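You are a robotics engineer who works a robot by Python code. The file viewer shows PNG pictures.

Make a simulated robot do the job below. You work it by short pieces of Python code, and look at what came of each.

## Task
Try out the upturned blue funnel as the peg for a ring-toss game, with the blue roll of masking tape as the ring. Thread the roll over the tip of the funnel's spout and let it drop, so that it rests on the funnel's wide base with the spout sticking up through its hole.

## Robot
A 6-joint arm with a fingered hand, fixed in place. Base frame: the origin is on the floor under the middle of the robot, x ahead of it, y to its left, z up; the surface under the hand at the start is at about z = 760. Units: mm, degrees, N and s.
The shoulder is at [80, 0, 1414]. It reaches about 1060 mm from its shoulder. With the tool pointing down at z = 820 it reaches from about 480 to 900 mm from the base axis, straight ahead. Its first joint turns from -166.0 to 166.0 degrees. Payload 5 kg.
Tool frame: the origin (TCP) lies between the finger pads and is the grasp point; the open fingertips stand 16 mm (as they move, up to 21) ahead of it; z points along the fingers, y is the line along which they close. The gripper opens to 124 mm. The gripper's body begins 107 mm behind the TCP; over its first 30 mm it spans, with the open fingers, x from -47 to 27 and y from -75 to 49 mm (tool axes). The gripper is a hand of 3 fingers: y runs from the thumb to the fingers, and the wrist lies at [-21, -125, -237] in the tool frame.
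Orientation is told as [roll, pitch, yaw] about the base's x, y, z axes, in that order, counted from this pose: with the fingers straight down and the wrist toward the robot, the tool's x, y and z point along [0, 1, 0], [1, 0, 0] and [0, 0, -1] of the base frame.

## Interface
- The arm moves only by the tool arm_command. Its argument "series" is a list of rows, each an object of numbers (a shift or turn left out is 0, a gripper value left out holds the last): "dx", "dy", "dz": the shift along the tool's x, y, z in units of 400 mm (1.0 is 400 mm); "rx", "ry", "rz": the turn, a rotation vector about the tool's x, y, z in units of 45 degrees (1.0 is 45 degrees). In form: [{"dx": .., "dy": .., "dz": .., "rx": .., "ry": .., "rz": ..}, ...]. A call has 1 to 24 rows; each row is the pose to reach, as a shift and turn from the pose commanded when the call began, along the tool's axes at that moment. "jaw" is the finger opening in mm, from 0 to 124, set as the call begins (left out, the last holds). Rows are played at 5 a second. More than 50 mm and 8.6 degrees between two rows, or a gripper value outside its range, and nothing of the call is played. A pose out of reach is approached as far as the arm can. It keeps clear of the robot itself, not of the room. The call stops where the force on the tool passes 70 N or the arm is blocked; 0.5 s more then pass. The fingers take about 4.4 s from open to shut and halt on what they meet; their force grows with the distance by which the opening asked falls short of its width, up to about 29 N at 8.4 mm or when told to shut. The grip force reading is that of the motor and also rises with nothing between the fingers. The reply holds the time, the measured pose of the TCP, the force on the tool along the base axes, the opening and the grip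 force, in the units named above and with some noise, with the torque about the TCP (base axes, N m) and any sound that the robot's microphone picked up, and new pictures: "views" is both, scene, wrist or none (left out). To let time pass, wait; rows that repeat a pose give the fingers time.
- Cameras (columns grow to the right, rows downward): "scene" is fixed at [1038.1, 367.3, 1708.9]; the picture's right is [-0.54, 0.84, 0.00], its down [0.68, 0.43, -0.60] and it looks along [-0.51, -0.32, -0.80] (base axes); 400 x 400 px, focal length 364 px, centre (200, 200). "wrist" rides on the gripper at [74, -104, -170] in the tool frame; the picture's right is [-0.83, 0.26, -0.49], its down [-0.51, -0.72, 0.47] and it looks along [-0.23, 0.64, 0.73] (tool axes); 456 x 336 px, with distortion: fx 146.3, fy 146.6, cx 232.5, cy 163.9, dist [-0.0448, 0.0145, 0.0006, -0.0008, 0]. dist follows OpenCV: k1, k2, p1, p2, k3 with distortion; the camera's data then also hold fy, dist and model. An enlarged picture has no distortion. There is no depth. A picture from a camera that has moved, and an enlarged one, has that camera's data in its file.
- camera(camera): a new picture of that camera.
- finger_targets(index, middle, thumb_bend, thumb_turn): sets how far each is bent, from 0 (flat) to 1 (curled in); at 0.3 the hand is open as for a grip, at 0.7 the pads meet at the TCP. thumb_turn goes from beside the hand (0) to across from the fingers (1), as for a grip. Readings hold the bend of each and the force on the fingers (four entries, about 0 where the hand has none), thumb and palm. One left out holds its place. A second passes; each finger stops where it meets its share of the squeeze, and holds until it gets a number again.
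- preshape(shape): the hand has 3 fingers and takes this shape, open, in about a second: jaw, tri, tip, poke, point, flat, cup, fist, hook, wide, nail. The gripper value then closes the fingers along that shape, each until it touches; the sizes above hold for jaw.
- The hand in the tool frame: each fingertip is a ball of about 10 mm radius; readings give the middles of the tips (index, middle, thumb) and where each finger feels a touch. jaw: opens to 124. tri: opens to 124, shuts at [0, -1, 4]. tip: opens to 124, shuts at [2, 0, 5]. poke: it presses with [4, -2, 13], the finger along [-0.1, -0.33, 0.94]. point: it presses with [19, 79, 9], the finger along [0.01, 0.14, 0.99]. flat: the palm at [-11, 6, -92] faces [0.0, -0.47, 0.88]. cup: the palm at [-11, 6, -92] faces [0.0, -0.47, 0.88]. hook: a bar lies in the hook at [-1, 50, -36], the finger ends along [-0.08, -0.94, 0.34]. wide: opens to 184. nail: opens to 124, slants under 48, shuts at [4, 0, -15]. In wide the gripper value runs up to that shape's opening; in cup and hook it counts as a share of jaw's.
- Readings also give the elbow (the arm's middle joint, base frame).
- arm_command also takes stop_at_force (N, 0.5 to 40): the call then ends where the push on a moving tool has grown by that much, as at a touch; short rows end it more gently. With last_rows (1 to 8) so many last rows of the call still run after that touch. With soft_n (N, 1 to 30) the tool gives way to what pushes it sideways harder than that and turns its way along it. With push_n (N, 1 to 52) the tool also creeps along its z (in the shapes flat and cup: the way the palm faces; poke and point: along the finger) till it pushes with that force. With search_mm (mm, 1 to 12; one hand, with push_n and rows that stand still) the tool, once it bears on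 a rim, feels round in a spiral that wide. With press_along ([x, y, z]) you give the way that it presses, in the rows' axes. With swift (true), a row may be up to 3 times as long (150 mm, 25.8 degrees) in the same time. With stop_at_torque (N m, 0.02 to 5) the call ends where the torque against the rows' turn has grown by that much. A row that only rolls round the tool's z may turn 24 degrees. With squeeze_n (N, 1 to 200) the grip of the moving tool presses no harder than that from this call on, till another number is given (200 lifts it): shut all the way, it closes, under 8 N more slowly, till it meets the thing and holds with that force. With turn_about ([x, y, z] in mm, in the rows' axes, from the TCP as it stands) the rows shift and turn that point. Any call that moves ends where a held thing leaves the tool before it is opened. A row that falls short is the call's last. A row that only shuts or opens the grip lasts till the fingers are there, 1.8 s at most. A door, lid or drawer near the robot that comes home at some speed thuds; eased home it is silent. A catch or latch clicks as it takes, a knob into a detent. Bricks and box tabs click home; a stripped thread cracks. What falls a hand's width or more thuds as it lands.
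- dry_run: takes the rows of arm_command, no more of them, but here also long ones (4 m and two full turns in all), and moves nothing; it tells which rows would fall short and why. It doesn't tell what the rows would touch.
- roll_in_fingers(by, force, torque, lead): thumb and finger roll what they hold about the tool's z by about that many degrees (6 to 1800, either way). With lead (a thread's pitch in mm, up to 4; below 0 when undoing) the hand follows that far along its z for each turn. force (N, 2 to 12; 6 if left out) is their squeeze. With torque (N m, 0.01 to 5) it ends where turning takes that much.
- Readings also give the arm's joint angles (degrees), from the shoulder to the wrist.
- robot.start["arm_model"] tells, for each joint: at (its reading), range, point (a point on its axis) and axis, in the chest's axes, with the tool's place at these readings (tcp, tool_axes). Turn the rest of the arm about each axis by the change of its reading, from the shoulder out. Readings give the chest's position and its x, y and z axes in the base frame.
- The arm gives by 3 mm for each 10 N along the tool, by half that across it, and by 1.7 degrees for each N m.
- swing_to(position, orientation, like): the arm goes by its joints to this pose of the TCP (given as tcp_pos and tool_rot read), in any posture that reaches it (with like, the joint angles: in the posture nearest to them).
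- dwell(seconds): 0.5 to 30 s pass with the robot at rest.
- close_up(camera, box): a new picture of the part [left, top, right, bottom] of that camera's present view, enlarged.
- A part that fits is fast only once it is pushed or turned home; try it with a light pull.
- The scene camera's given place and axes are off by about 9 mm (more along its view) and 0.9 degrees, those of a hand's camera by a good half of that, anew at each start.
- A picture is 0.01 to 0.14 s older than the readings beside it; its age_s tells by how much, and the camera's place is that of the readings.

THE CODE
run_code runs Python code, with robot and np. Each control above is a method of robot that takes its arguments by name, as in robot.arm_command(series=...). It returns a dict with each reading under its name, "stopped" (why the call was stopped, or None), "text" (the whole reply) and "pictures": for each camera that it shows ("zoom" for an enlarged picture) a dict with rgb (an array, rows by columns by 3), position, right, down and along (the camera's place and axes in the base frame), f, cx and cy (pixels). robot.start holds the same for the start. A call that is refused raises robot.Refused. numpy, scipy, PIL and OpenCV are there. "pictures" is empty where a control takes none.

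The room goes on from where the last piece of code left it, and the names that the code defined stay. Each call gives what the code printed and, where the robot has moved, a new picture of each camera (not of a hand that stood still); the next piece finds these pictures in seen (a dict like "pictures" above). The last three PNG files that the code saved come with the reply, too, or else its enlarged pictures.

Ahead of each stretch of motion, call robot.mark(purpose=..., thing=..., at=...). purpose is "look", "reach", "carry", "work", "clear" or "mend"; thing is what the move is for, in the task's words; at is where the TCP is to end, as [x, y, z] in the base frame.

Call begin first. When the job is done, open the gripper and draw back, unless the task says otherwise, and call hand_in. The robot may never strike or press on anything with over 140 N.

Request:
begin()

```text
The code runs in /workdir/runs/start0.
t: 0.0
tcp_pos: [684.7, -293.9, 1145.8]
tool_rot: [0.0, 0.0, 0.0]
force: [0.7, -0.1, 0.2]
ft_torque: [0.02, -0.01, -0.03]
grip_width: 123.9
finger_force: 0.1
shape: jaw
bend: [0.3, 0.3, 0.3, 0.97]
finger forces: [0.1, 0.0, 0.0, 0.0, 0.0, 0.0]
fingertips: [[9.6, 70.8, 3.4], [-15.8, 71.5, 5.1], [-0.8, -71.6, 2.1]]
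joint angles: [33.2, 41.4, 0.0, 98.1, 20.1, -106.3, -21.7]
elbow: [332.4, -165.4, 1129.7]
chest position: [-1.0, -0.8, 1413.7]
chest axes: [[1.0, -0.0002, 0.0], [0.0002, 1.0, 0.0], [0.0, 0.0, 1.0]]
at 0 s; pictures: scene, wrist
```

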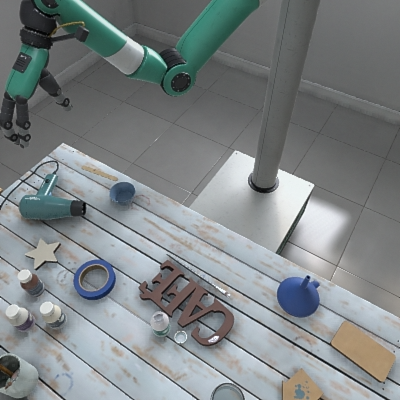

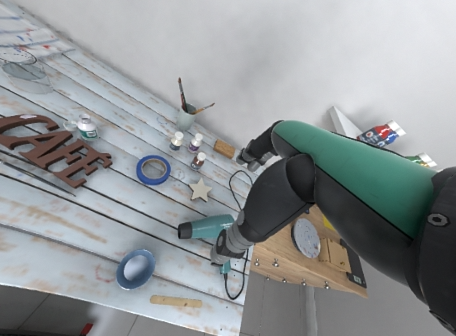

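```python
from PIL import Image
print(robot.start.keys())
for k,v in robot.start['pictures'].items():
    print(k,{a:b for a,b in v.items() if a!='rgb'})
print(robot.start['arm_model'])
z1=robot.close_up(camera='scene',box=[60,245,130,315])
z2=robot.close_up(camera='scene',box=[263,260,333,330])
z3=robot.close_up(camera='wrist',box=[115,135,195,205])
for z in (z1,z2,z3):
    print({a:(b if a!='rgb' else b.shape) for a,b in z['pictures']['zoom'].items()})
```

```text
dict_keys(['stopped', 'text', 't', 'tcp_pos', 'tool_rot', 'force', 'ft_torque', 'grip_width', 'finger_force', 'shape', 'bend', 'finger forces', 'fingertips', 'joint angles', 'elbow', 'chest position', 'chest axes', 'pictures', 'arm_model'])
scene {'position': array([1038.1,  367.3, 1708.9]), 'right': array([-0.5357,  0.8444,  0.    ]), 'down': array([ 0.6752,  0.4283, -0.6006]), 'along': array([-0.5071, -0.3217, -0.7996]), 'f': 364.0, 'cx': 200.0, 'cy': 200.0, 'age_s': 0.112}
wrist {'position': array([ 579.4, -219.4, 1315.2]), 'right': array([ 0.2621, -0.8308,  0.491 ]), 'down': array([-0.723 , -0.506 , -0.4703]), 'along': array([ 0.6392, -0.2318, -0.7332]), 'f': 146.3, 'cx': 232.5, 'cy': 163.9, 'fy': 146.6, 'dist': array([-0.0448,  0.0145,  0.0006, -0.0008,  0.    ]), 'model': 'radial', 'age_s': 0.106}
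{'at': [33.24, 41.42, 0.0, 98.14, 20.08, -106.34, -21.74], 'range': [[-164.0, 164.0], [-66.0, 124.0], [0.0, 0.0], [2.0, 147.0], [-164.0, 164.0], [-115.0, 55.0], [-172.0, 172.0]], 'point': [[80.0, 0.1, 106.9], [80.0, 0.1, 0.2], [148.9, -45.1, -93.2], [334.5, -166.7, -284.8], [423.6, -225.1, -220.8], [559.3, -314.1, -30.4], [601.4, -314.1, -86.3]], 'axis': [[0.0, 0.0, -1.0], [-0.5481, -0.8364, 0.0], [0.0, 0.0, 0.0], [-0.5481, -0.8364, 0.0], [0.5425, -0.3555, 0.7611], [-0.2962, -0.9288, -0.2227], [0.6018, -0.0004, -0.7987]], 'slides': [False, False, False, False, False, False, False], 'tcp': [684.1, -292.9, -267.9], 'tool_axes': [[0.0004, 1.0, -0.0002], [1.0, -0.0004, 0.0], [0.0, -0.0002, -1.0]]}
{'position': array([1038.1,  367.3, 1708.9]), 'right': array([-0.5357,  0.8444,  0.    ]), 'down': array([ 0.6752,  0.4283, -0.6006]), 'along': array([-0.5071, -0.3217, -0.7996]), 'f': 2079.8, 'cx': 800.0, 'cy': -257.1, 'age_s': 0.112, 'rgb': (400, 400, 3)}
{'position': array([1038.1,  367.3, 1708.9]), 'right': array([-0.5357,  0.8444,  0.    ]), 'down': array([ 0.6752,  0.4283, -0.6006]), 'along': array([-0.5071, -0.3217, -0.7996]), 'f': 2079.8, 'cx': -360.0, 'cy': -342.9, 'age_s': 0.112, 'rgb': (400, 400, 3)}
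{'position': array([ 579.4, -219.4, 1315.2]), 'right': array([ 0.2621, -0.8308,  0.491 ]), 'down': array([-0.723 , -0.506 , -0.4703]), 'along': array([ 0.6392, -0.2318, -0.7332]), 'f': 683.0, 'cx': 596.3, 'cy': 137.9, 'age_s': 0.106, 'rgb': (334, 456, 3)}
at 0 s; pictures: 002_zoom.png, 003_zoom.png, 004_zoom.png
```

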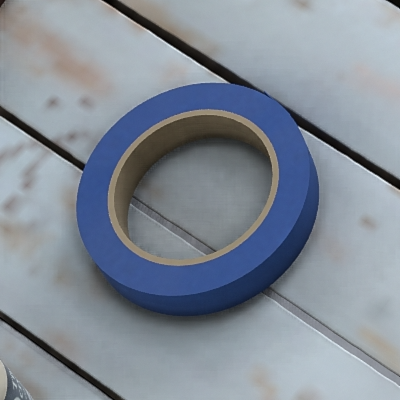

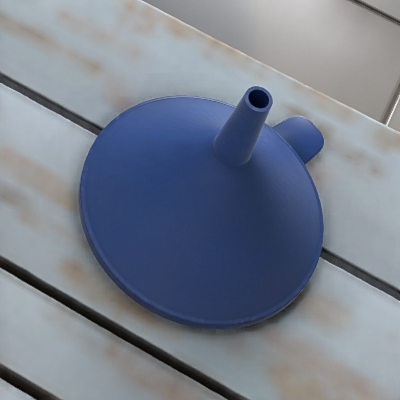

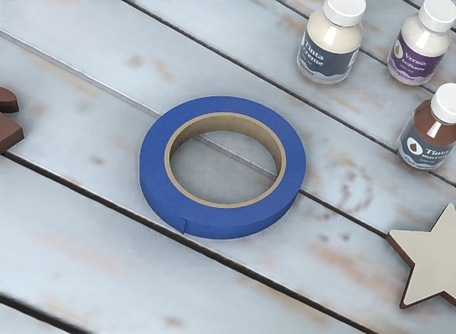

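```python
import cv2
from scipy.optimize import least_squares
def ray(c,u,v):
    if 'dist' in c and c.get('dist') is not None:
        K=np.array([[c['f'],0,c['cx']],[0,c.get('fy',c['f']),c['cy']],[0,0,1]])
        x,y=cv2.undistortPoints(np.array([[[u,v]]],float),K,np.array(c['dist']))[0,0]
    else:
        x=(u-c['cx'])/c['f'];y=(v-c['cy'])/c['f']
    d=c['along']+x*c['right']+y*c['down']
    return d/np.linalg.norm(d)
def onz(c,u,v,z):
    d=ray(c,u,v);return c['position']+d*(z-c['position'][2])/d[2]
def proj(c,P):
    P=np.atleast_2d(P)-c['position']
    x=P@c['right']/(P@c['along']);y=P@c['down']/(P@c['along'])
    if 'dist' in c:
        k1,k2,p1,p2,k3=c['dist'];r2=x*x+y*y;s=1+k1*r2+k2*r2*r2
        x,y=x*s+2*p1*x*y+p2*(r2+2*x*x),y*s+p1*(r2+2*y*y)+2*p2*x*y
    return np.stack([c['cx']+c['f']*x,c['cy']+c.get('fy',c['f'])*y],1)
def tri(rs):
    A=np.zeros((3,3));b=np.zeros(3)
    for p,d in rs:
        M=np.eye(3)-np.outer(d,d);A+=M;b+=M@p
    X=np.linalg.solve(A,b)
    return X,[np.linalg.norm(np.cross(X-p,d)) for p,d in rs]
c1,c2,c3=[z['pictures']['zoom'] for z in (z1,z2,z3)]
print(tri([(c1['position'],ray(c1,193,188)),(c3['position'],ray(c3,225,159))]))
for z in (760,780,785):
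    print(z)
    for c,pts in ((c1,[(77,205),(220,83),(310,175),(170,296)]),(c1,[(108,200),(210,110),(279,175),(180,266)]),(c3,[(139,160),(220,96),(306,160),(225,227)]),(c3,[(164,160),(222,112),(287,160),(225,208)]),(c2,[(80,195),(170,96),(324,230),(225,326)])):
        P=np.array([onz(c,*p,z) for p in pts])
        r=least_squares(lambda q:np.linalg.norm(P[:,:2]-q[:2],axis=1)-q[2],[*P.mean(0)[:2],50])
        print(r.x.round(1),r.fun.round(1))
for z in (840,860,870,880,890): print(z,onz(c2,259,98,z))
for i,c in enumerate((c1,c2,c3)):
    Image.fromarray(c['rgb']).resize((c['rgb'].shape[1]*2,c['rgb'].shape[0]*2),Image.LANCZOS).save(f'a{i}.png')
```

```text
(array([ 831.01312216, -111.08985548,  777.03594219]), [np.float64(0.007704782583394788), np.float64(0.007704782583332324)])
760
[ 826.1 -120.1   56.5] [-0.  0. -0.  0.]
[ 826.3 -120.2   41.4] [ 0. -0.  0. -0.]
[ 840.2 -108.9   58.8] [ 0.2 -0.2  0.2 -0.2]
[ 840.6 -109.3   43.3] [ 0.3 -0.2  0.2 -0.3]
[569.5 386.5  57.3] [ 0. -0.  0. -0.]
780
[ 830.6 -109.8   55.3] [-0.  0. -0.  0.]
[ 830.7 -109.9   40.5] [ 0. -0.  0. -0.]
[ 830.8 -112.9   56.6] [ 0.2 -0.2  0.2 -0.2]
[ 831.2 -113.2   41.7] [ 0.3 -0.2  0.2 -0.2]
[579.4 386.1  56.1] [ 0. -0.  0. -0.]
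785
[ 831.7 -107.3   55. ] [-0.  0. -0.  0.]
[ 831.8 -107.3   40.3] [ 0. -0.  0. -0.]
[ 828.4 -113.9   56.1] [ 0.2 -0.2  0.2 -0.2]
[ 828.8 -114.2   41.3] [ 0.3 -0.2  0.2 -0.2]
[581.8 386.   55.8] [ 0. -0.  0. -0.]
840 [547.46218175 386.43271651 840.        ]
860 [558.75549095 385.99232714 860.        ]
870 [564.40214555 385.77213245 870.        ]
880 [570.04880015 385.55193776 880.        ]
890 [575.69545475 385.33174307 890.        ]
at 0 s; pictures: a0.png, a1.png, a2.png
```

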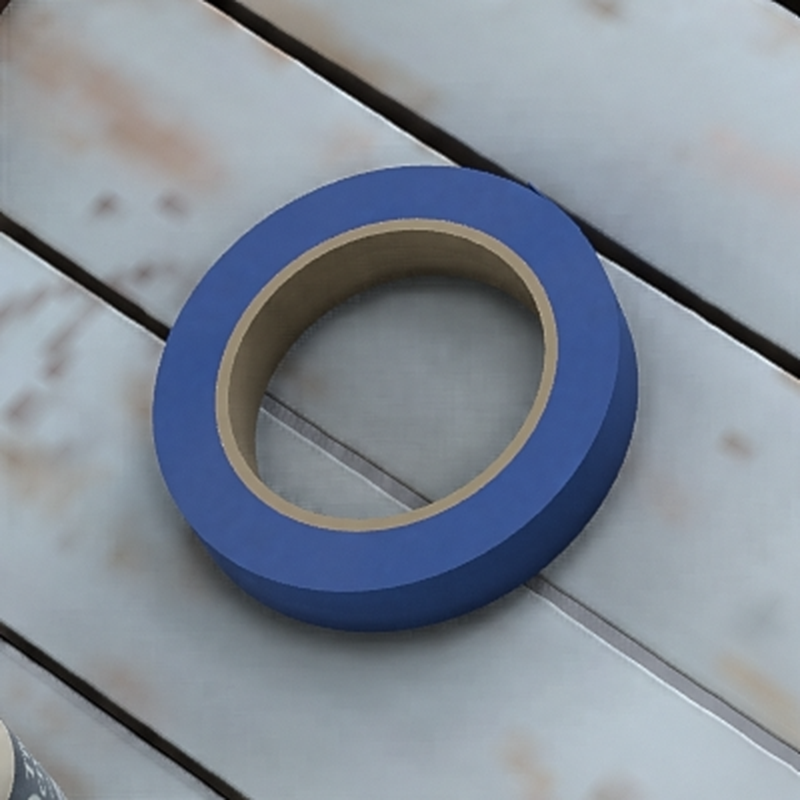

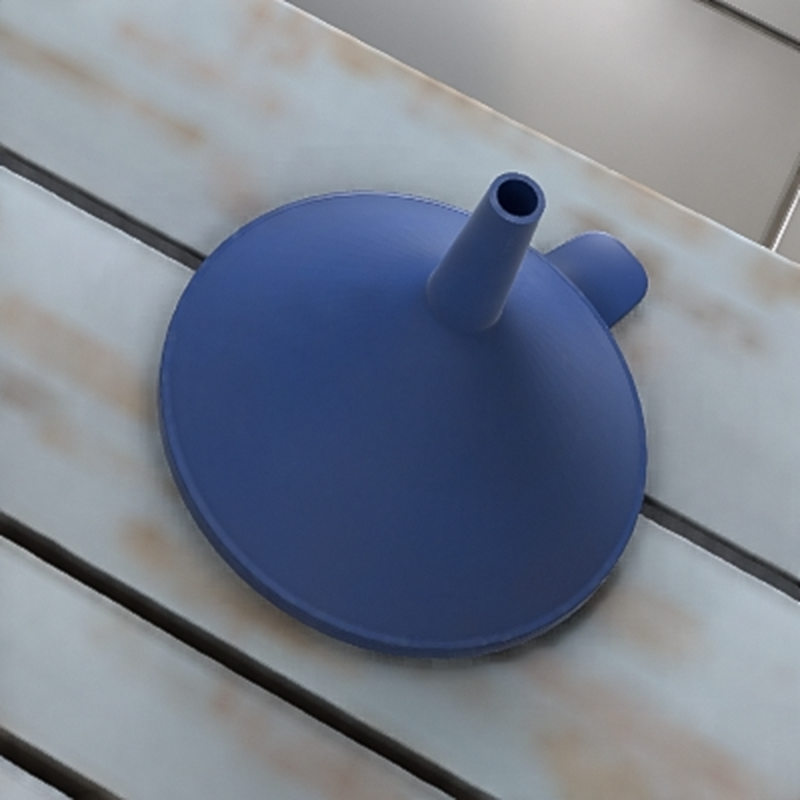

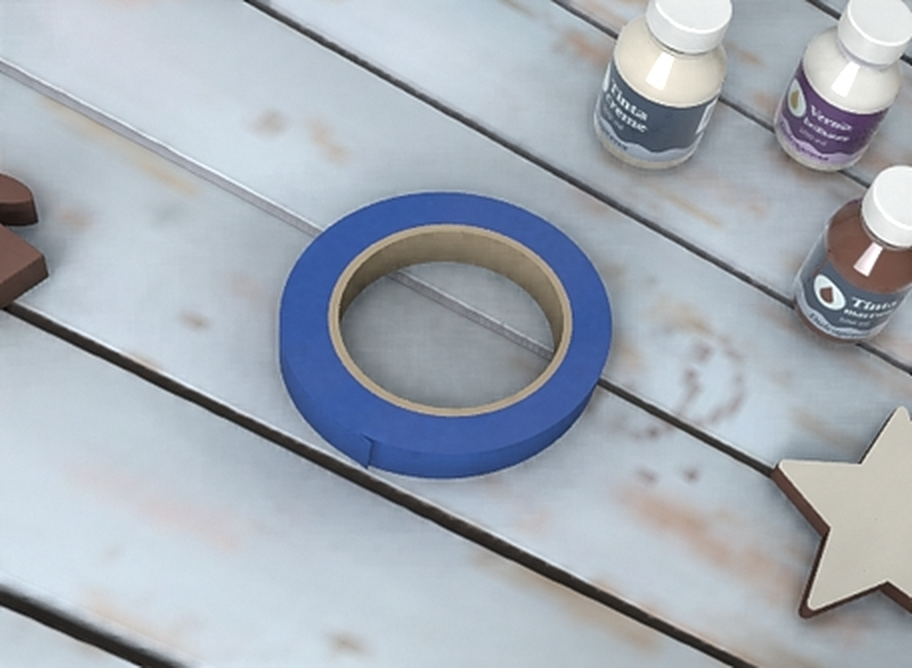

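```python
zz=robot.close_up(camera='scene',box=[0,200,200,400])['pictures']['zoom']
def topview(c,x0,x1,y0,y1,z,s=2):
    xs=np.arange(x1,x0,-1/s);ys=np.arange(y1,y0,-1/s)
    X,Y=np.meshgrid(xs,ys,indexing='ij')
    uv=proj(c,np.stack([X.ravel(),Y.ravel(),np.full(X.size,z)],1)).astype(np.float32)
    im=cv2.remap(c['rgb'],uv[:,0].reshape(X.shape),uv[:,1].reshape(X.shape),cv2.INTER_CUBIC)
    for x in range(int(np.ceil(x0/50)*50),x1,50):
        cv2.line(im,(0,int((x1-x)*s)),(im.shape[1],int((x1-x)*s)),(255,255,0),1);cv2.putText(im,str(x),(2,int((x1-x)*s)-2),0,.4,(255,0,0))
    for y in range(int(np.ceil(y0/50)*50),y1,50):
        cv2.line(im,(int((y1-y)*s),0),(int((y1-y)*s),im.shape[0]),(255,255,0),1);cv2.putText(im,str(y),(int((y1-y)*s)+2,12),0,.4,(255,0,0))
    return im
Image.fromarray(topview(zz,640,1030,-300,90,760)).save('top.png')
# roll height, funnel profile
def circ(c,pts,z):
    P=np.array([onz(c,*p,z) for p in pts])
    r=least_squares(lambda q:np.linalg.norm(P[:,:2]-q[:2],axis=1)-q[2],[*P.mean(0)[:2],50]);return r.x,r.fun
for z in (750,753,756,759,762):
    print(z,[round(np.linalg.norm(onz(c1,u/2,v/2,z)[:2]-[830.6,-109.8]),1) for u,v in [(380,631),(520,585),(620,465)]])
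print(circ(c2,np.array([(160,385),(200,265),(350,191),(470,211),(600,315),(646,450),(590,575),(430,647),(290,603),(200,510)])/2,765))
for z in (820,830,840): print(onz(c2,466/2,295/2,z))
```

```text
750 [np.float64(52.8), np.float64(52.2), np.float64(52.7)]
753 [np.float64(54.0), np.float64(53.7), np.float64(53.7)]
756 [np.float64(55.2), np.float64(55.1), np.float64(54.8)]
759 [np.float64(56.4), np.float64(56.6), np.float64(55.8)]
762 [np.float64(57.7), np.float64(58.1), np.float64(56.9)]
(array([571.33931493, 385.52776861,  56.40824643]), array([ 0.08628393, -0.2888732 , -0.436985  ,  0.12298338,  0.57986807,
        0.71208667, -1.68380002,  0.38787956,  0.59684004, -0.07628342]))
[565.29325448 386.23366472 820.        ]
[570.61226388 386.02066365 830.        ]
[575.93127328 385.80766258 840.        ]
at 0 s; pictures: top.png
```

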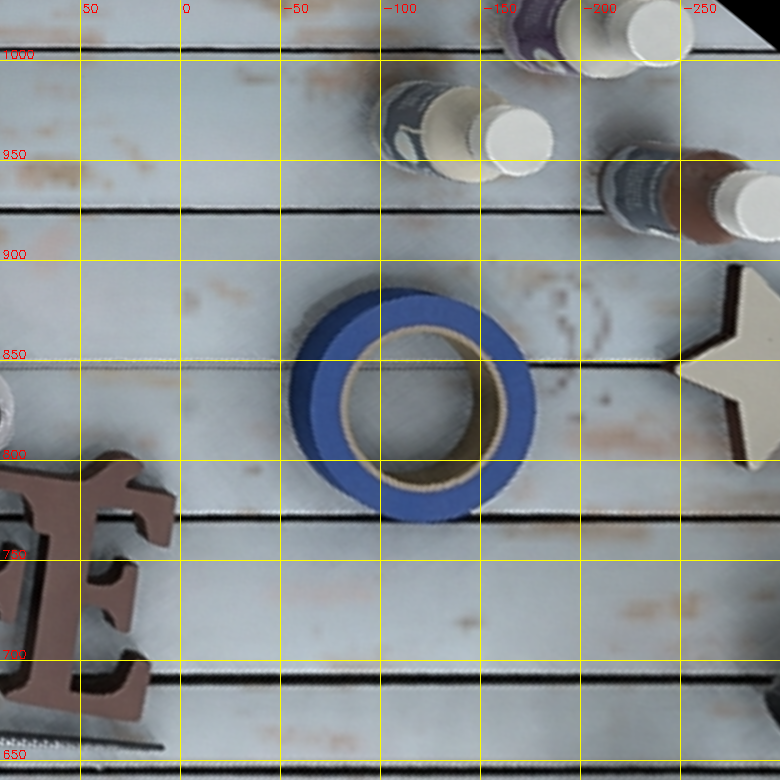

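```python
from scipy.spatial.transform import Rotation as Ro, Slerp
R0=np.array([[0,1,0],[1,0,0],[0,0,-1.]]).T
def Rof(rpy): return Ro.from_euler('xyz',rpy,degrees=True).as_matrix()@R0
cmdP=np.array(robot.start['tcp_pos'],float);cmdR=Rof([0,0,0])
def rows(poses,P=None,R=None):
    P=cmdP if P is None else P;R=cmdR if R is None else R
    out=[]
    for p,r in poses:
        d=R.T@(np.array(p)-P)/400;w=Ro.from_matrix(R.T@r).as_rotvec(degrees=True)/45
        out.append(dict(zip(['dx','dy','dz','rx','ry','rz'],map(float,[*d,*w]))))
    return out
def go(poses,**k):
    global cmdP,cmdR
    r=robot.arm_command(series=rows(poses),**k)
    if r['stopped']: cmdP=np.array(r['tcp_pos'],float);cmdR=Rof(r['tool_rot'])
    else: cmdP=np.array(poses[-1][0],float);cmdR=poses[-1][1]
    print(r['text']);return r
for yaw in (20,30):
    Rg=Rof([0,0,yaw])
    print(robot.dry_run(series=rows([([831,-111,880],Rg),([831,-111,775],Rg),([815,-80,940],Rg),([700,150,950],Rg),([571,386,940],Rg),([571,386,820],Rg),([571,386,1000],Rg)]))['text'])
```

```text
every row is in reach
fingertips at the last pose, as now bent (base frame): [[634.0, 420.0, 996.0], [644.0, 397.0, 995.0], [503.0, 362.0, 998.0]]
every row is in reach
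fingertips at the last pose, as now bent (base frame): [[628.0, 430.0, 996.0], [641.0, 409.0, 995.0], [508.0, 351.0, 998.0]]
at 0 s; pictures: scene, wrist
```

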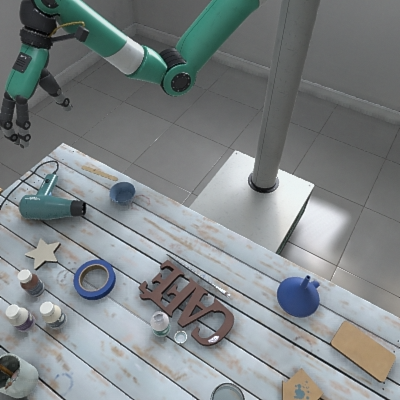

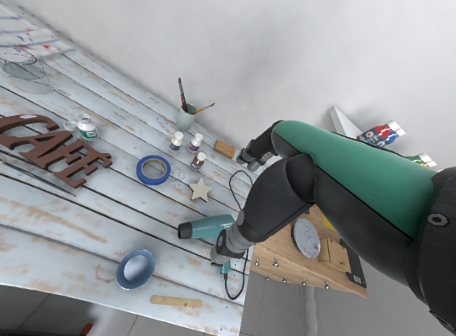

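```python
def bez(ctrl,t):
    c=[np.array(p,float) for p in ctrl]
    while len(c)>1: c=[a*(1-t)+b*t for a,b in zip(c[:-1],c[1:])]
    return c[0]
def path(ctrl,R1,n):
    ts=np.linspace(0,1,400);pts=np.array([bez([cmdP]+list(ctrl),t) for t in ts])
    s=np.r_[0,np.cumsum(np.linalg.norm(np.diff(pts,axis=0),axis=1))];s/=s[-1]
    sl=Slerp([0,1],Ro.from_matrix([cmdR,R1]));out=[]
    for i in range(1,n+1):
        u=i/n;e=u*u*(3-2*u)
        out.append((np.array([np.interp(e,s,pts[:,k]) for k in range(3)]),sl(e).as_matrix()))
    return out
Rg=Rof([0,0,28])
robot.mark(purpose='reach',thing='blue roll of masking tape',at=[831,-111,777])
r=robot.preshape(shape='wide');print(r['fingertips'],r['grip_width'])
r=go(path([[831,-111,1050],[831,-111,850]],Rg,14),jaw=146,views='both')
h=r['pictures']['wrist']
print(proj(h,[[831,-111,780]]))
```

```text
[[8.7, 100.4, -17.4], [-15.5, 98.7, -16.3], [0.5, -102.9, -18.7]] 181.6
t: 4.2
tcp_pos: [829.2, -111.6, 850.4]
tool_rot: [0.0, 0.1, 28.2]
force: [0.5, 0.2, 0.0]
ft_torque: [0.01, 0.02, -0.02]
grip_width: 147.0
finger_force: 0.0
shape: wide
bend: [0.26, 0.25, 0.0, 1.0]
finger forces: [0.0, 0.0, 0.0, 0.0, 0.0, 0.0]
fingertips: [[8.8, 82.0, -3.2], [-14.7, 83.2, -2.0], [0.4, -83.3, -4.2]]
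joint angles: [16.2, 42.4, 0.0, 46.6, 27.8, -63.7, -51.2]
elbow: [377.9, -85.2, 1132.9]
joints allow a turn about the tool's z of: [110.0, -20.0]
chest position: [-0.9, -0.8, 1413.7]
chest axes: [[1.0, -0.0002, -0.0001], [0.0002, 1.0, 0.0001], [0.0001, -0.0001, 1.0]]
[[216.18800648 206.14397916]]
at 4 s; pictures: scene, wrist
```

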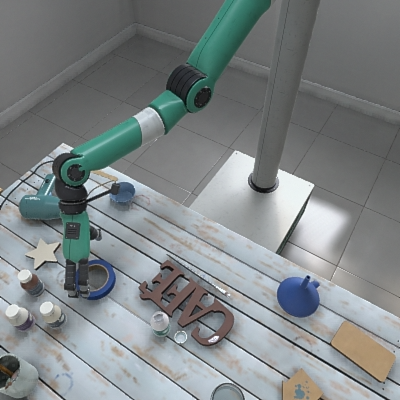

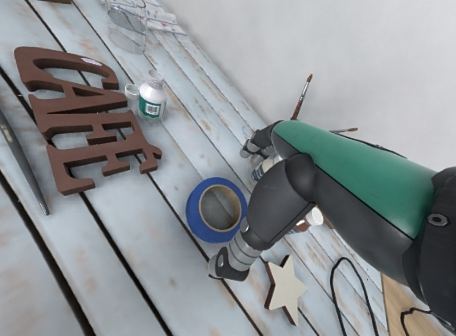

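```python
c4=robot.close_up(camera='wrist',box=[160,168,275,253])['pictures']['zoom']
print({a:b for a,b in c4.items() if a!='rgb'})
def core_edge(c,C,R=41,n=90):
    # blue/cardboard boundary on top face
    im=c['rgb'].astype(np.float32);bl=cv2.GaussianBlur(im[...,2]-im[...,0],(0,0),0.7);pts=[]
    for a in np.linspace(0,2*np.pi,n,endpoint=False):
        rs=np.linspace(R-10,R+10,101)
        uv=proj(c,np.array(C)+np.outer(rs,[np.cos(a),np.sin(a),0])).astype(np.float32)
        v=cv2.remap(bl,uv[None,:,0].copy(),uv[None,:,1].copy(),cv2.INTER_LINEAR)[0]
        if v.max()<50 or v.min()>-8: continue
        th=(v.max()+v.min())/2;k=np.where((v[:-1]<th)&(v[1:]>=th))[0]
        if len(k): pts.append(uv[k[0]])
    return np.array(pts)
E=[(c,core_edge(c,[831,-111,779])) for c in (c1,c3,c4)]
for z in (770,775,780,785,790):
    print(z,[(circ(c,e,z)[0].round(1),round(circ(c,e,z)[1].std(),2),len(e)) for c,e in E])
```

```text
{'position': array([ 704. ,  -94.5, 1019.8]), 'right': array([ 0.6241, -0.6058,  0.4933]), 'down': array([-0.3962, -0.7896, -0.4686]), 'along': array([ 0.6735,  0.0971, -0.7328]), 'f': 563.5, 'cx': 287.0, 'cy': -15.7, 'age_s': 0.101}
770 [(array([ 828.3, -115.7,   41. ]), np.float64(0.08), 90), (array([ 835.7, -110.6,   42.3]), np.float64(0.09), 90), (array([ 845. , -118.4,   44.3]), np.float64(0.09), 69)]
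775 [(array([ 829.4, -113.1,   40.8]), np.float64(0.08), 90), (array([ 833.4, -111.6,   41.9]), np.float64(0.09), 90), (array([ 842.1, -117.9,   43.4]), np.float64(0.09), 69)]
780 [(array([ 830.5, -110.5,   40.6]), np.float64(0.08), 90), (array([ 831. , -112.6,   41.5]), np.float64(0.09), 90), (array([ 839.3, -117.4,   42.6]), np.float64(0.08), 69)]
785 [(array([ 831.6, -108. ,   40.3]), np.float64(0.08), 90), (array([ 828.7, -113.5,   41.1]), np.float64(0.09), 90), (array([ 836.5, -116.9,   41.7]), np.float64(0.08), 69)]
790 [(array([ 832.8, -105.4,   40.1]), np.float64(0.08), 90), (array([ 826.3, -114.5,   40.7]), np.float64(0.09), 90), (array([ 833.7, -116.5,   40.8]), np.float64(0.08), 69)]
at 4 s; pictures: 012_zoom.png
```

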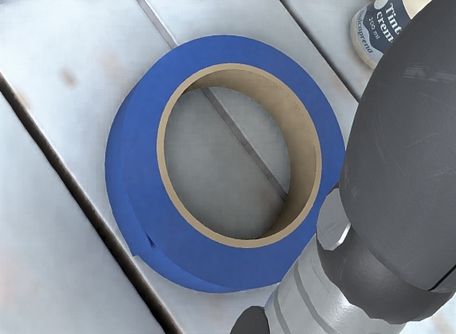

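```python
def warp(c,x0,x1,y0,y1,z,s=1):
    xs=np.arange(x1,x0,-1/s);ys=np.arange(y1,y0,-1/s)
    X,Y=np.meshgrid(xs,ys,indexing='ij')
    uv=proj(c,np.stack([X.ravel(),Y.ravel(),np.full(X.size,z)],1)).astype(np.float32)
    return cv2.remap(c['rgb'],uv[:,0].reshape(X.shape),uv[:,1].reshape(X.shape),cv2.INTER_CUBIC)
def mosaic(cam,W,H,nx,ny,box):
    # stitches undistorted enlarged pictures to one pinhole picture
    l,t,r_,b=box;cs=[]
    for i in range(nx):
        for j in range(ny):
            bx=[max(0,l+(r_-l)*i/nx-5),max(0,t+(b-t)*j/ny-5),min(W,l+(r_-l)*(i+1)/nx+5),min(H,t+(b-t)*(j+1)/ny+5)]
            cs.append(robot.close_up(camera=cam,box=[int(x) for x in bx])['pictures']['zoom'])
    k=3;f0,cx0,cy0=(364,200,200) if cam=='scene' else (146.3,232.5,163.9)
    o={a:np.mean([c[a] for c in cs],0) for a in ('position','right','down','along')};o.update(f=f0*k,cx=(cx0-l)*k,cy=(cy0-t)*k)
    U,V=np.meshgrid(np.arange((r_-l)*k),np.arange((b-t)*k));im=np.zeros(U.shape+(3,),np.uint8)
    for c in cs:
        u=((U-o['cx'])/o['f']*c['f']+c['cx']).astype(np.float32);v=((V-o['cy'])/o['f']*c['f']+c['cy']).astype(np.float32)
        m=(u>=1)&(v>=1)&(u<c['rgb'].shape[1]-2)&(v<c['rgb'].shape[0]-2)
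        im[m]=cv2.remap(c['rgb'],u,v,cv2.INTER_LINEAR)[m]
    o['rgb']=im;return o
S1=mosaic('scene',400,400,4,3,[0,130,400,400]);W1=mosaic('wrist',456,336,3,3,[0,0,400,336])
Image.fromarray(S1['rgb']).save('S1.png');Image.fromarray(W1['rgb']).save('W1.png')
W0=robot.start['pictures']['wrist']
Image.fromarray(W0['rgb']).resize((456*3,336*3),Image.LANCZOS).save('W0.png')
```

```text
at 4 s; pictures: S1.png, W1.png, W0.png
```

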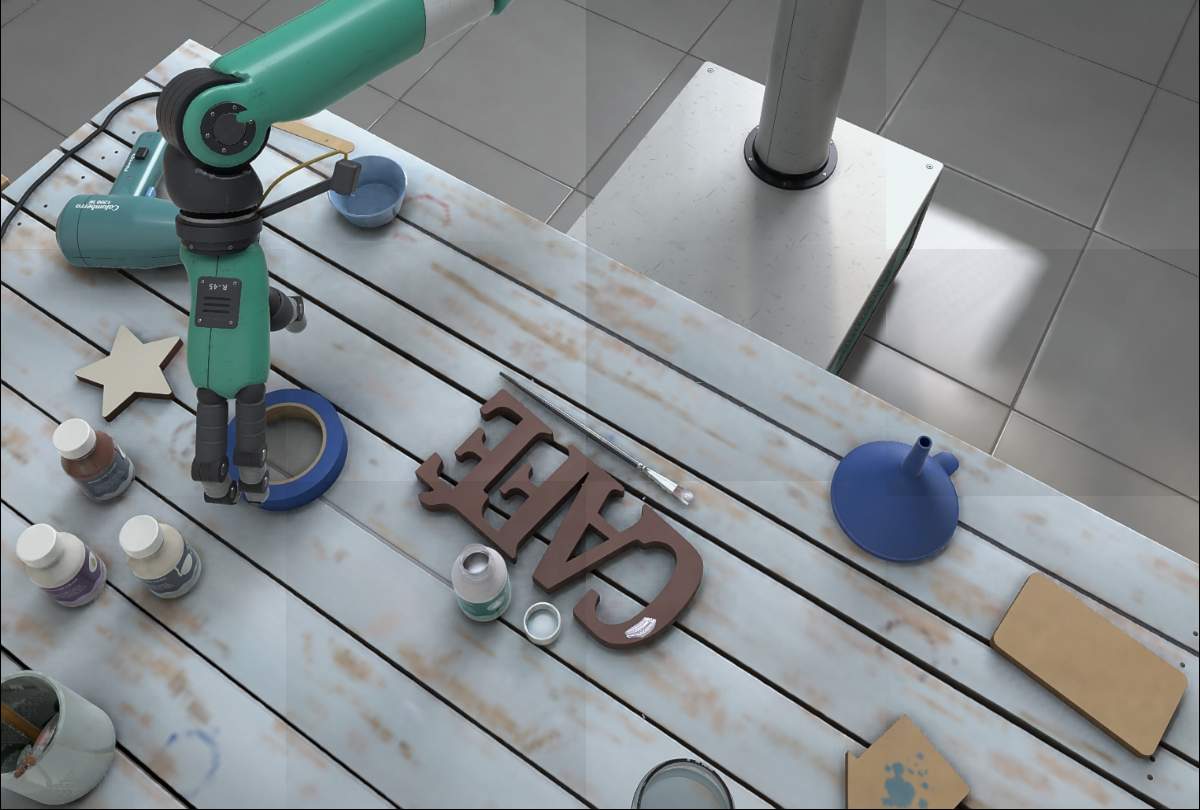

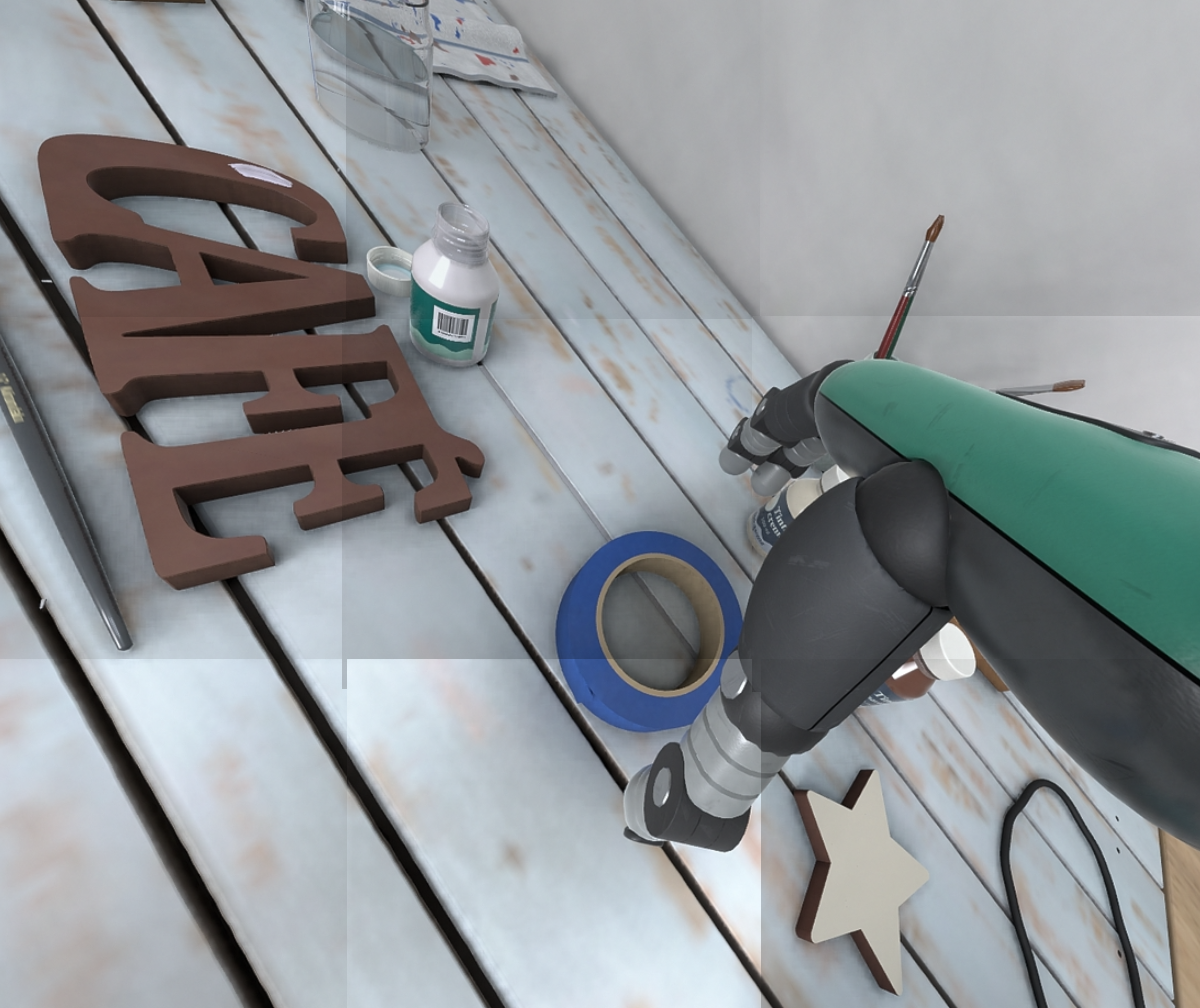

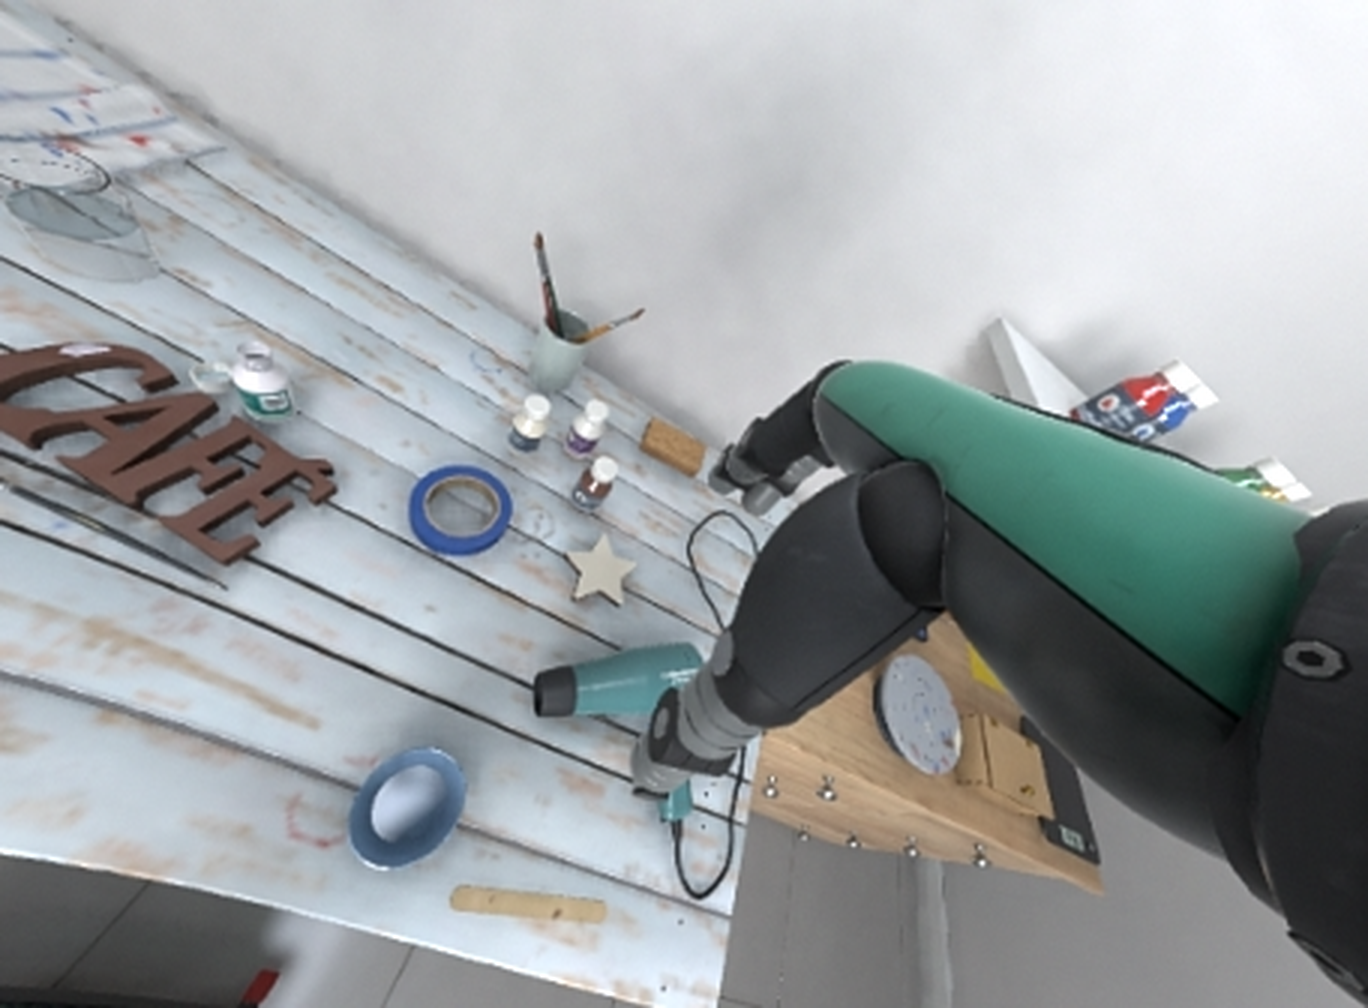

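```python
def prep(im):
    g=cv2.cvtColor(im,cv2.COLOR_RGB2GRAY).astype(np.float32);g=np.log(g+20)
    return cv2.GaussianBlur(g,(0,0),1.5)-cv2.GaussianBlur(g,(0,0),10)
def match(ca,cb,box,z,hw=20,sr=22,th=0.8):
    x0,x1,y0,y1=box;Ia=warp(ca,*box,z);Ib=warp(cb,*box,z);A=prep(Ia);B=prep(Ib);out=[]
    ps=cv2.goodFeaturesToTrack(A,600,0.002,14,blockSize=15)[:,0].astype(int)
    for j,i in ps:
        m=hw+sr
        if i<m or j<m or i>=A.shape[0]-m or j>=A.shape[1]-m: continue
        if (Ib[i-m:i+m,j-m:j+m].sum(2)==0).mean()>.01 or (Ia[i-hw:i+hw,j-hw:j+hw].sum(2)==0).mean()>.01: continue
        res=cv2.matchTemplate(B[i-m:i+m+1,j-m:j+m+1],A[i-hw:i+hw+1,j-hw:j+hw+1],cv2.TM_CCOEFF_NORMED)
        _,mx,_,(u,v)=cv2.minMaxLoc(res)
        if mx<th or min(u,v)<1 or max(u,v)>2*sr-1: continue
        Hs=-np.array([[res[v,u+1]+res[v,u-1]-2*mx,(res[v+1,u+1]+res[v-1,u-1]-res[v+1,u-1]-res[v-1,u+1])/4],[0,res[v+1,u]+res[v-1,u]-2*mx]]);Hs[1,0]=Hs[0,1]
        ev=np.linalg.eigvalsh(Hs)
        if ev[0]<0.2*ev[1]: continue
        d=np.linalg.solve(Hs,[(res[v,u+1]-res[v,u-1])/2,(res[v+1,u]-res[v-1,u])/2])
        du,dv=u-sr+d[0],v-sr+d[1]
        Pa=[x1-i,y1-j,z];Pb=[x1-i-dv,y1-j-du,z]
        out.append((np.array(Pa,float),proj(ca,Pa)[0],proj(cb,Pb)[0]))
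    return out
box=(480,1150,-480,400)
m1=match(S1,W1,box,762,th=.75);m0=match(S1,W0,box,762,th=.75);m2=match(W1,W0,box,762,th=.75)
print(len(m1),len(m0),len(m2))
def adj(c,d):
    M=np.stack([c['right'],c['down'],c['along']],1);M2=M@Ro.from_rotvec(d[3:],degrees=True).as_matrix()
    o=dict(c);o.update(position=c['position']+M@d[:3],right=M2[:,0],down=M2[:,1],along=M2[:,2]);return o
def rays(c,uv):
    uv=np.array(uv,float)
    if 'dist' in c:
        K=np.array([[c['f'],0,c['cx']],[0,c['fy'],c['cy']],[0,0,1]]);xy=cv2.undistortPoints(uv[:,None],K,np.array(c['dist']))[:,0]
    else: xy=(uv-[c['cx'],c['cy']])/c['f']
    d=c['along']+xy[:,:1]*c['right']+xy[:,1:]*c['down'];return d/np.linalg.norm(d,axis=1)[:,None]
def onzs(c,uv,z):
    d=rays(c,uv);return c['position']+d*((z-c['position'][2])/d[:,2])[:,None]
def tri2(ca,cb,m):
    da=rays(ca,[x[1] for x in m]);db=rays(cb,[x[2] for x in m]);n=np.cross(da,db);nn=np.linalg.norm(n,axis=1);b=cb['position']-ca['position']
    t=(np.cross(b,db)*n).sum(1)/nn**2
    return (n@b)/nn,ca['position']+da*t[:,None]
Ph=np.array([830,-111.3,850.2]);tipsW=Ph+np.array(r['fingertips'])@Rg.T
print(proj(W1,tipsW),proj(S1,tipsW))
for ca,cb,m in ((S1,W1,m1),(S1,W0,m0),(W1,W0,m2)):
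    e,X=tri2(ca,cb,m);print(np.c_[X,e].round(1)[:40])
```

```text
10 18 59
[[734.0832167  453.47963143]
 [765.14930763 474.07156988]
 [652.97286841 784.27697268]] [[245.60043889 496.09373839]
 [217.43493183 495.96384899]
 [285.50241953 321.47995576]]
[[ 749.1  174.4  778.1    1.8]
 [ 867.4 -262.4  774.6   11.8]
 [ 830.8 -263.6  774.4   11.5]
 [ 881.4 -297.1  775.7   11.9]
 [ 753.2  284.9  772.4   -4.7]
 [ 971.   131.   761.8    6.1]
 [ 796.6  -37.3  756.4    7.2]
 [ 880.8 -246.2  772.2   13.1]
 [ 878.7   -2.8  759.7    7.5]
 [ 715.  -148.4  750.     7.7]]
[[ 8.6580e+02 -2.6830e+02  7.6580e+02  5.0000e+00]
 [ 8.2850e+02 -2.7050e+02  7.6410e+02  3.6000e+00]
 [ 8.7980e+02 -3.0360e+02  7.6660e+02  4.7000e+00]
 [ 6.9020e+02  8.4200e+01  7.6240e+02 -8.1000e+00]
 [ 8.1640e+02 -3.0790e+02  7.6340e+02  2.8000e+00]
 [ 5.7340e+02 -1.8870e+02  7.5030e+02 -5.2000e+00]
 [ 9.7090e+02  1.3070e+02  7.6050e+02 -6.0000e-01]
 [ 1.0340e+03 -3.4700e+01  7.5780e+02  1.7000e+00]
 [ 9.7230e+02 -1.4890e+02  7.8000e+02 -1.0000e-01]
 [ 1.0300e+03 -5.6500e+01  7.5840e+02  1.6000e+00]
 [ 1.0431e+03 -1.0400e+01  7.5830e+02  1.7000e+00]
 [ 7.9660e+02 -3.7300e+01  7.5630e+02 -1.4000e+00]
 [ 8.8010e+02 -2.4900e+02  7.6800e+02  7.9000e+00]
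 [ 8.7830e+02 -3.7000e+00  7.5750e+02 -0.0000e+00]
 [ 5.2010e+02 -1.6500e+02  7.4920e+02 -4.7000e+00]
 [ 5.9320e+02  2.3800e+01  7.5580e+02 -5.6000e+00]
 [ 7.1590e+02 -1.4700e+02  7.5250e+02 -8.0000e-01]
 [ 8.9700e+02  2.3400e+02  7.6150e+02 -2.3000e+00]]
[[ 7.635e+02  1.275e+02  7.414e+02  2.400e+00]
 [ 8.631e+02 -2.695e+02  7.854e+02 -4.800e+00]
 [ 6.963e+02  3.140e+01  7.362e+02 -4.600e+00]
 [ 7.806e+02  1.581e+02  7.456e+02  4.600e+00]
 [ 7.569e+02  7.020e+01  7.301e+02 -9.000e-01]
 [ 7.959e+02  2.190e+01  7.121e+02 -7.400e+00]
 [ 7.311e+02  1.054e+02  7.404e+02  1.000e-01]
 [ 7.913e+02  1.197e+02  7.315e+02  4.000e+00]
 [ 8.017e+02  9.100e+01  6.795e+02  1.100e+00]
 [ 8.017e+02  2.135e+02  7.520e+02  4.500e+00]
 [ 6.997e+02  1.261e+02  7.404e+02  7.000e-01]
 [ 1.042e+03  3.020e+02  1.573e+02  1.700e+00]
 [ 7.717e+02  1.112e+02  7.244e+02  2.600e+00]
 [ 7.530e+02  1.887e+02  7.622e+02  1.800e+00]
 [ 8.292e+02 -2.713e+02  7.842e+02 -5.100e+00]
 [ 7.410e+02  1.268e+02  7.474e+02  4.000e-01]
 [ 7.254e+02  4.750e+01  7.303e+02 -3.400e+00]
 [ 8.126e+02  1.649e+02  7.507e+02  5.600e+00]
 [ 8.180e+02  2.116e+02  7.527e+02  4.900e+00]
 [ 8.074e+02  2.583e+02  7.710e+02  4.900e+00]
 [ 7.660e+02  5.730e+01  7.003e+02 -3.100e+00]
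 [ 8.046e+02  2.292e+02  7.553e+02  4.400e+00]
 [ 7.958e+02  6.010e+01  6.718e+02 -4.200e+00]
 [ 8.140e+02  1.535e+02  7.472e+02  5.700e+00]
 [ 6.934e+02  1.467e+02  7.465e+02  9.000e-01]
 [ 7.895e+02  1.106e+02  7.220e+02  3.400e+00]
 [ 6.781e+02  4.110e+01  7.413e+02 -4.100e+00]
 [ 8.192e+02  1.948e+02  7.501e+02  5.200e+00]
 [ 8.356e+02  1.899e+02  7.648e+02  6.300e+00]
 [ 7.493e+02  1.170e+02  7.423e+02  8.000e-01]
 [ 8.258e+02  1.348e+02  7.972e+02  7.800e+00]
 [ 8.518e+02  9.280e+01  5.869e+02 -5.200e+00]
 [ 7.846e+02  1.915e+02  7.569e+02  5.100e+00]
 [ 7.433e+02  5.740e+01  7.307e+02 -2.300e+00]
 [ 8.760e+02 -3.031e+02  7.864e+02 -3.900e+00]
 [ 9.629e+02  1.171e+02  7.735e+02  5.800e+00]
 [ 8.204e+02  1.044e+02  7.739e+02  5.900e+00]
 [ 7.991e+02  1.615e+02  7.476e+02  5.400e+00]
 [ 8.198e+02  2.426e+02  7.712e+02  5.000e+00]
 [ 9.603e+02 -3.455e+02  7.723e+02 -5.600e+00]]
at 4 s; pictures: none, as the robot has not moved
```

```python
np.set_printoptions(suppress=True,linewidth=150)
sig=np.array([6,6,10,.6,.6,.6, 3.5,3.5,6,.35,.35,.35, .7,.7,.7,.12,.12,.12, .7,.7,.7,.12,.12,.12])
def cams(q):
    return (lambda c:adj(c,q[:6])),(lambda c:adj(c,q[6:12]+q[12:18])),(lambda c:adj(c,q[6:12]+q[18:24]))
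def rob(e): return np.sign(e)*np.sqrt(2*np.log1p(e*e/2))
tb0=[5,6,7,9,10,11,13,14,15,16,17];tb1=[5,6,8,9]
def fun(q):
    s,w0,w1=cams(q);C=q[24:27];R=q[27];zt=q[28]
    o=[q[:24]/sig,[(zt-760)/5]]
    e1,X1=tri2(s(S1),w1(W1),m1);e0,X0=tri2(s(S1),w0(W0),m0);e2,_=tri2(w1(W1),w0(W0),m2)
    o+=[rob(e1/1.0),rob(e0/1.2),rob(e2/1.5),rob((X1[tb1,2]-zt)/1.5),rob((X0[tb0,2]-zt)/2)]
    for f,(c,e) in zip((s,w0,w1),E):
        P=onzs(f(c),e[::6],C[2]);o.append((np.linalg.norm(P[:,:2]-C[:2],axis=1)-R)/0.7)
    o.append(((proj(w1(W1),tipsW[:2])-[[735,460],[768,479]])/4).ravel())
    return np.concatenate(o)
sol=least_squares(fun,np.r_[np.zeros(24),831,-111,782,41,760]);q=sol.x
sd=np.sqrt(np.diag(np.linalg.inv(sol.jac.T@sol.jac)))
print(q[:24].reshape(4,6).round(2),q[24:].round(1),sd[24:].round(1),sol.cost)
s,w0,w1=cams(q)
print(proj(w1(W1),tipsW),proj(s(S1),tipsW))
fp=np.array([(160,385),(200,265),(350,191),(470,211),(600,315),(646,450),(430,647),(290,603),(200,510)])/2
print(circ(s(c2),fp,q[28]+5))
for z in (870,880,890): print(onz(s(c2),259,98,z))
```

```text
[[  0.13  -0.53 -18.34   0.05  -0.1    0.15]
 [ -2.52  -1.97   3.99   0.38   0.37   0.22]
 [  0.04  -0.12   0.34   0.09   0.07  -0.08]
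 [ -0.14   0.04  -0.29  -0.04  -0.03   0.11]] [ 837.6 -112.8  786.1   41.1  762.5] [2.9 1.5 2.9 0.2 2.9] 30.109283509081237
[[736.45927381 458.65160792]
 [767.90412337 479.26593163]
 [658.77837653 801.57782028]] [[255.41561055 492.80315883]
 [227.83155871 492.74498164]
 [293.46332354 321.80215716]]
(array([575.25087812, 389.63059735,  57.36696041]), array([ 0.21779974,  0.01417254, -0.24201092,  0.05992532,  0.11918964,  0.01298588, -0.20335612,  0.23106928, -0.20977535]))
[565.85223315 389.77418591 870.        ]
[571.48674479 389.57869968 880.        ]
[577.12125642 389.38321345 890.        ]
at 4 s; pictures: none, as the robot has not moved
```

```python
robot.mark(purpose='reach',thing='blue roll of masking tape',at=[837,-110.6,780.5])
r=go(path([[837,-110.6,830],[837,-110.6,780.5]],Rg,7),jaw=138,views='both')
c5=robot.close_up(camera='wrist',box=[160,120,320,290])['pictures']['zoom']
c6=robot.close_up(camera='scene',box=[50,230,150,330])['pictures']['zoom']
```

```text
t: 6.1
tcp_pos: [846.5, -110.7, 790.4]
tool_rot: [-0.7, -3.0, 28.2]
force: [-3.7, 1.5, 20.0]
ft_torque: [0.61, -1.6, 0.19]
grip_width: 138.3
finger_force: 0.0
shape: wide
bend: [0.28, 0.25, 0.14, 0.97]
finger forces: [0.8, 18.9, 0.0, 0.0, 0.1, 0.1]
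fingertips: [[9.2, 79.4, -0.1], [-14.9, 84.3, -1.3], [-0.4, -80.1, -1.5]]
touch: [[9.0, 78.3, 8.4], [-10.1, 87.9, 9.1], -]
joint angles: [16.4, 52.9, 0.0, 14.9, 39.7, -44.1, -68.1]
elbow: [424.4, -101.6, 1195.0]
joints allow a turn about the tool's z of: [90.0, 0.0]
chest position: [-1.4, -0.8, 1413.2]
chest axes: [[1.0, -0.0002, 0.0009], [0.0002, 1.0, -0.0001], [-0.0009, 0.0001, 1.0]]
at 6 s; pictures: scene, wrist, 035_zoom.png, 036_zoom.png
```

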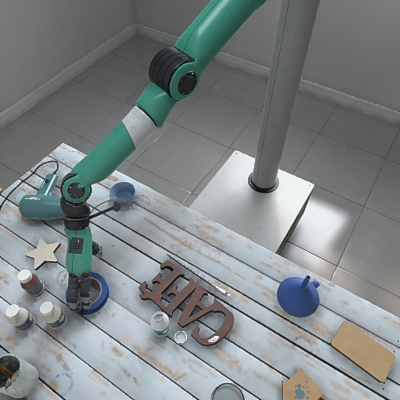

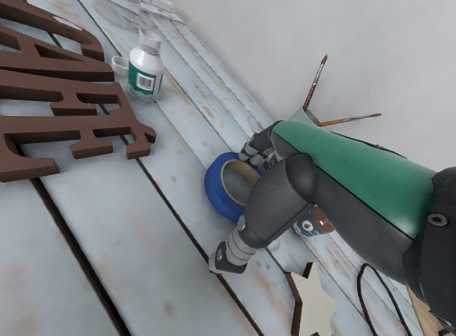

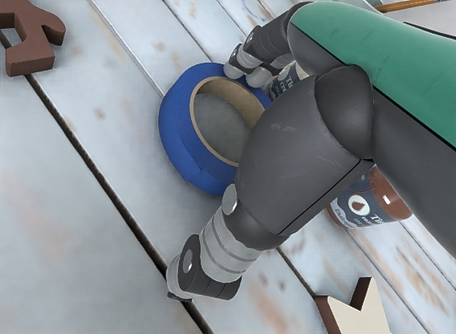

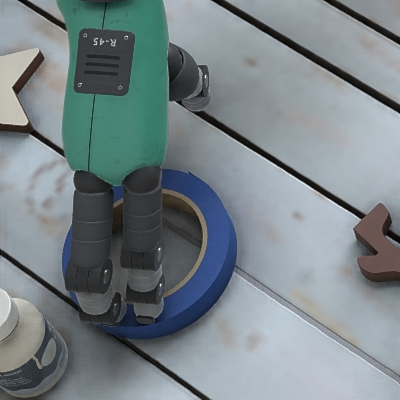

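```python
wc=lambda c:adj(c,q[6:12])
c7=robot.close_up(camera='wrist',box=[195,140,295,230])['pictures']['zoom']
c8=robot.close_up(camera='scene',box=[52,258,122,328])['pictures']['zoom']
print(onz(s(c6),148,245,786),onz(wc(c5),228,120,786))
C=onz(s(c6),148,245,786)
for c in (s(c8),wc(c7)):
    e=core_edge(c,C);print(len(e),circ(c,e,786)[0],circ(c,e,786)[1].std())
Rm=Rof(r['tool_rot']);print(np.array(r['tcp_pos'])+np.array(r['fingertips'])@Rm.T)
print(np.array(r['tcp_pos'])+np.array([[9,78.3,8.4],[-10.1,87.9,9.1]])@Rm.T)
for i,c in enumerate((c7,c8)):
    Image.fromarray(c['rgb']).resize((c['rgb'].shape[1]*2,c['rgb'].shape[0]*2),Image.LANCZOS).save(f'a{i}.png')
```

```text
[ 877.78613395 -100.58743642  786.        ] [872.29659156 -98.04859987 786.        ]
40 [ 878.64024409 -102.11661948   41.4271887 ] 0.08479017249812389
50 [ 876.47243214 -100.22912381   40.43215093] 0.1451635841372538
[[ 912.03244733  -65.12211974  794.54308805]
 [ 927.65668703  -84.07165925  796.29182646]
 [ 776.11527838 -148.87300228  787.71060252]]
[[911.59982785 -65.69883852 786.000241  ]
 [929.09935491 -77.99620504 786.0367026 ]]
at 7 s; pictures: a0.png, a1.png
```

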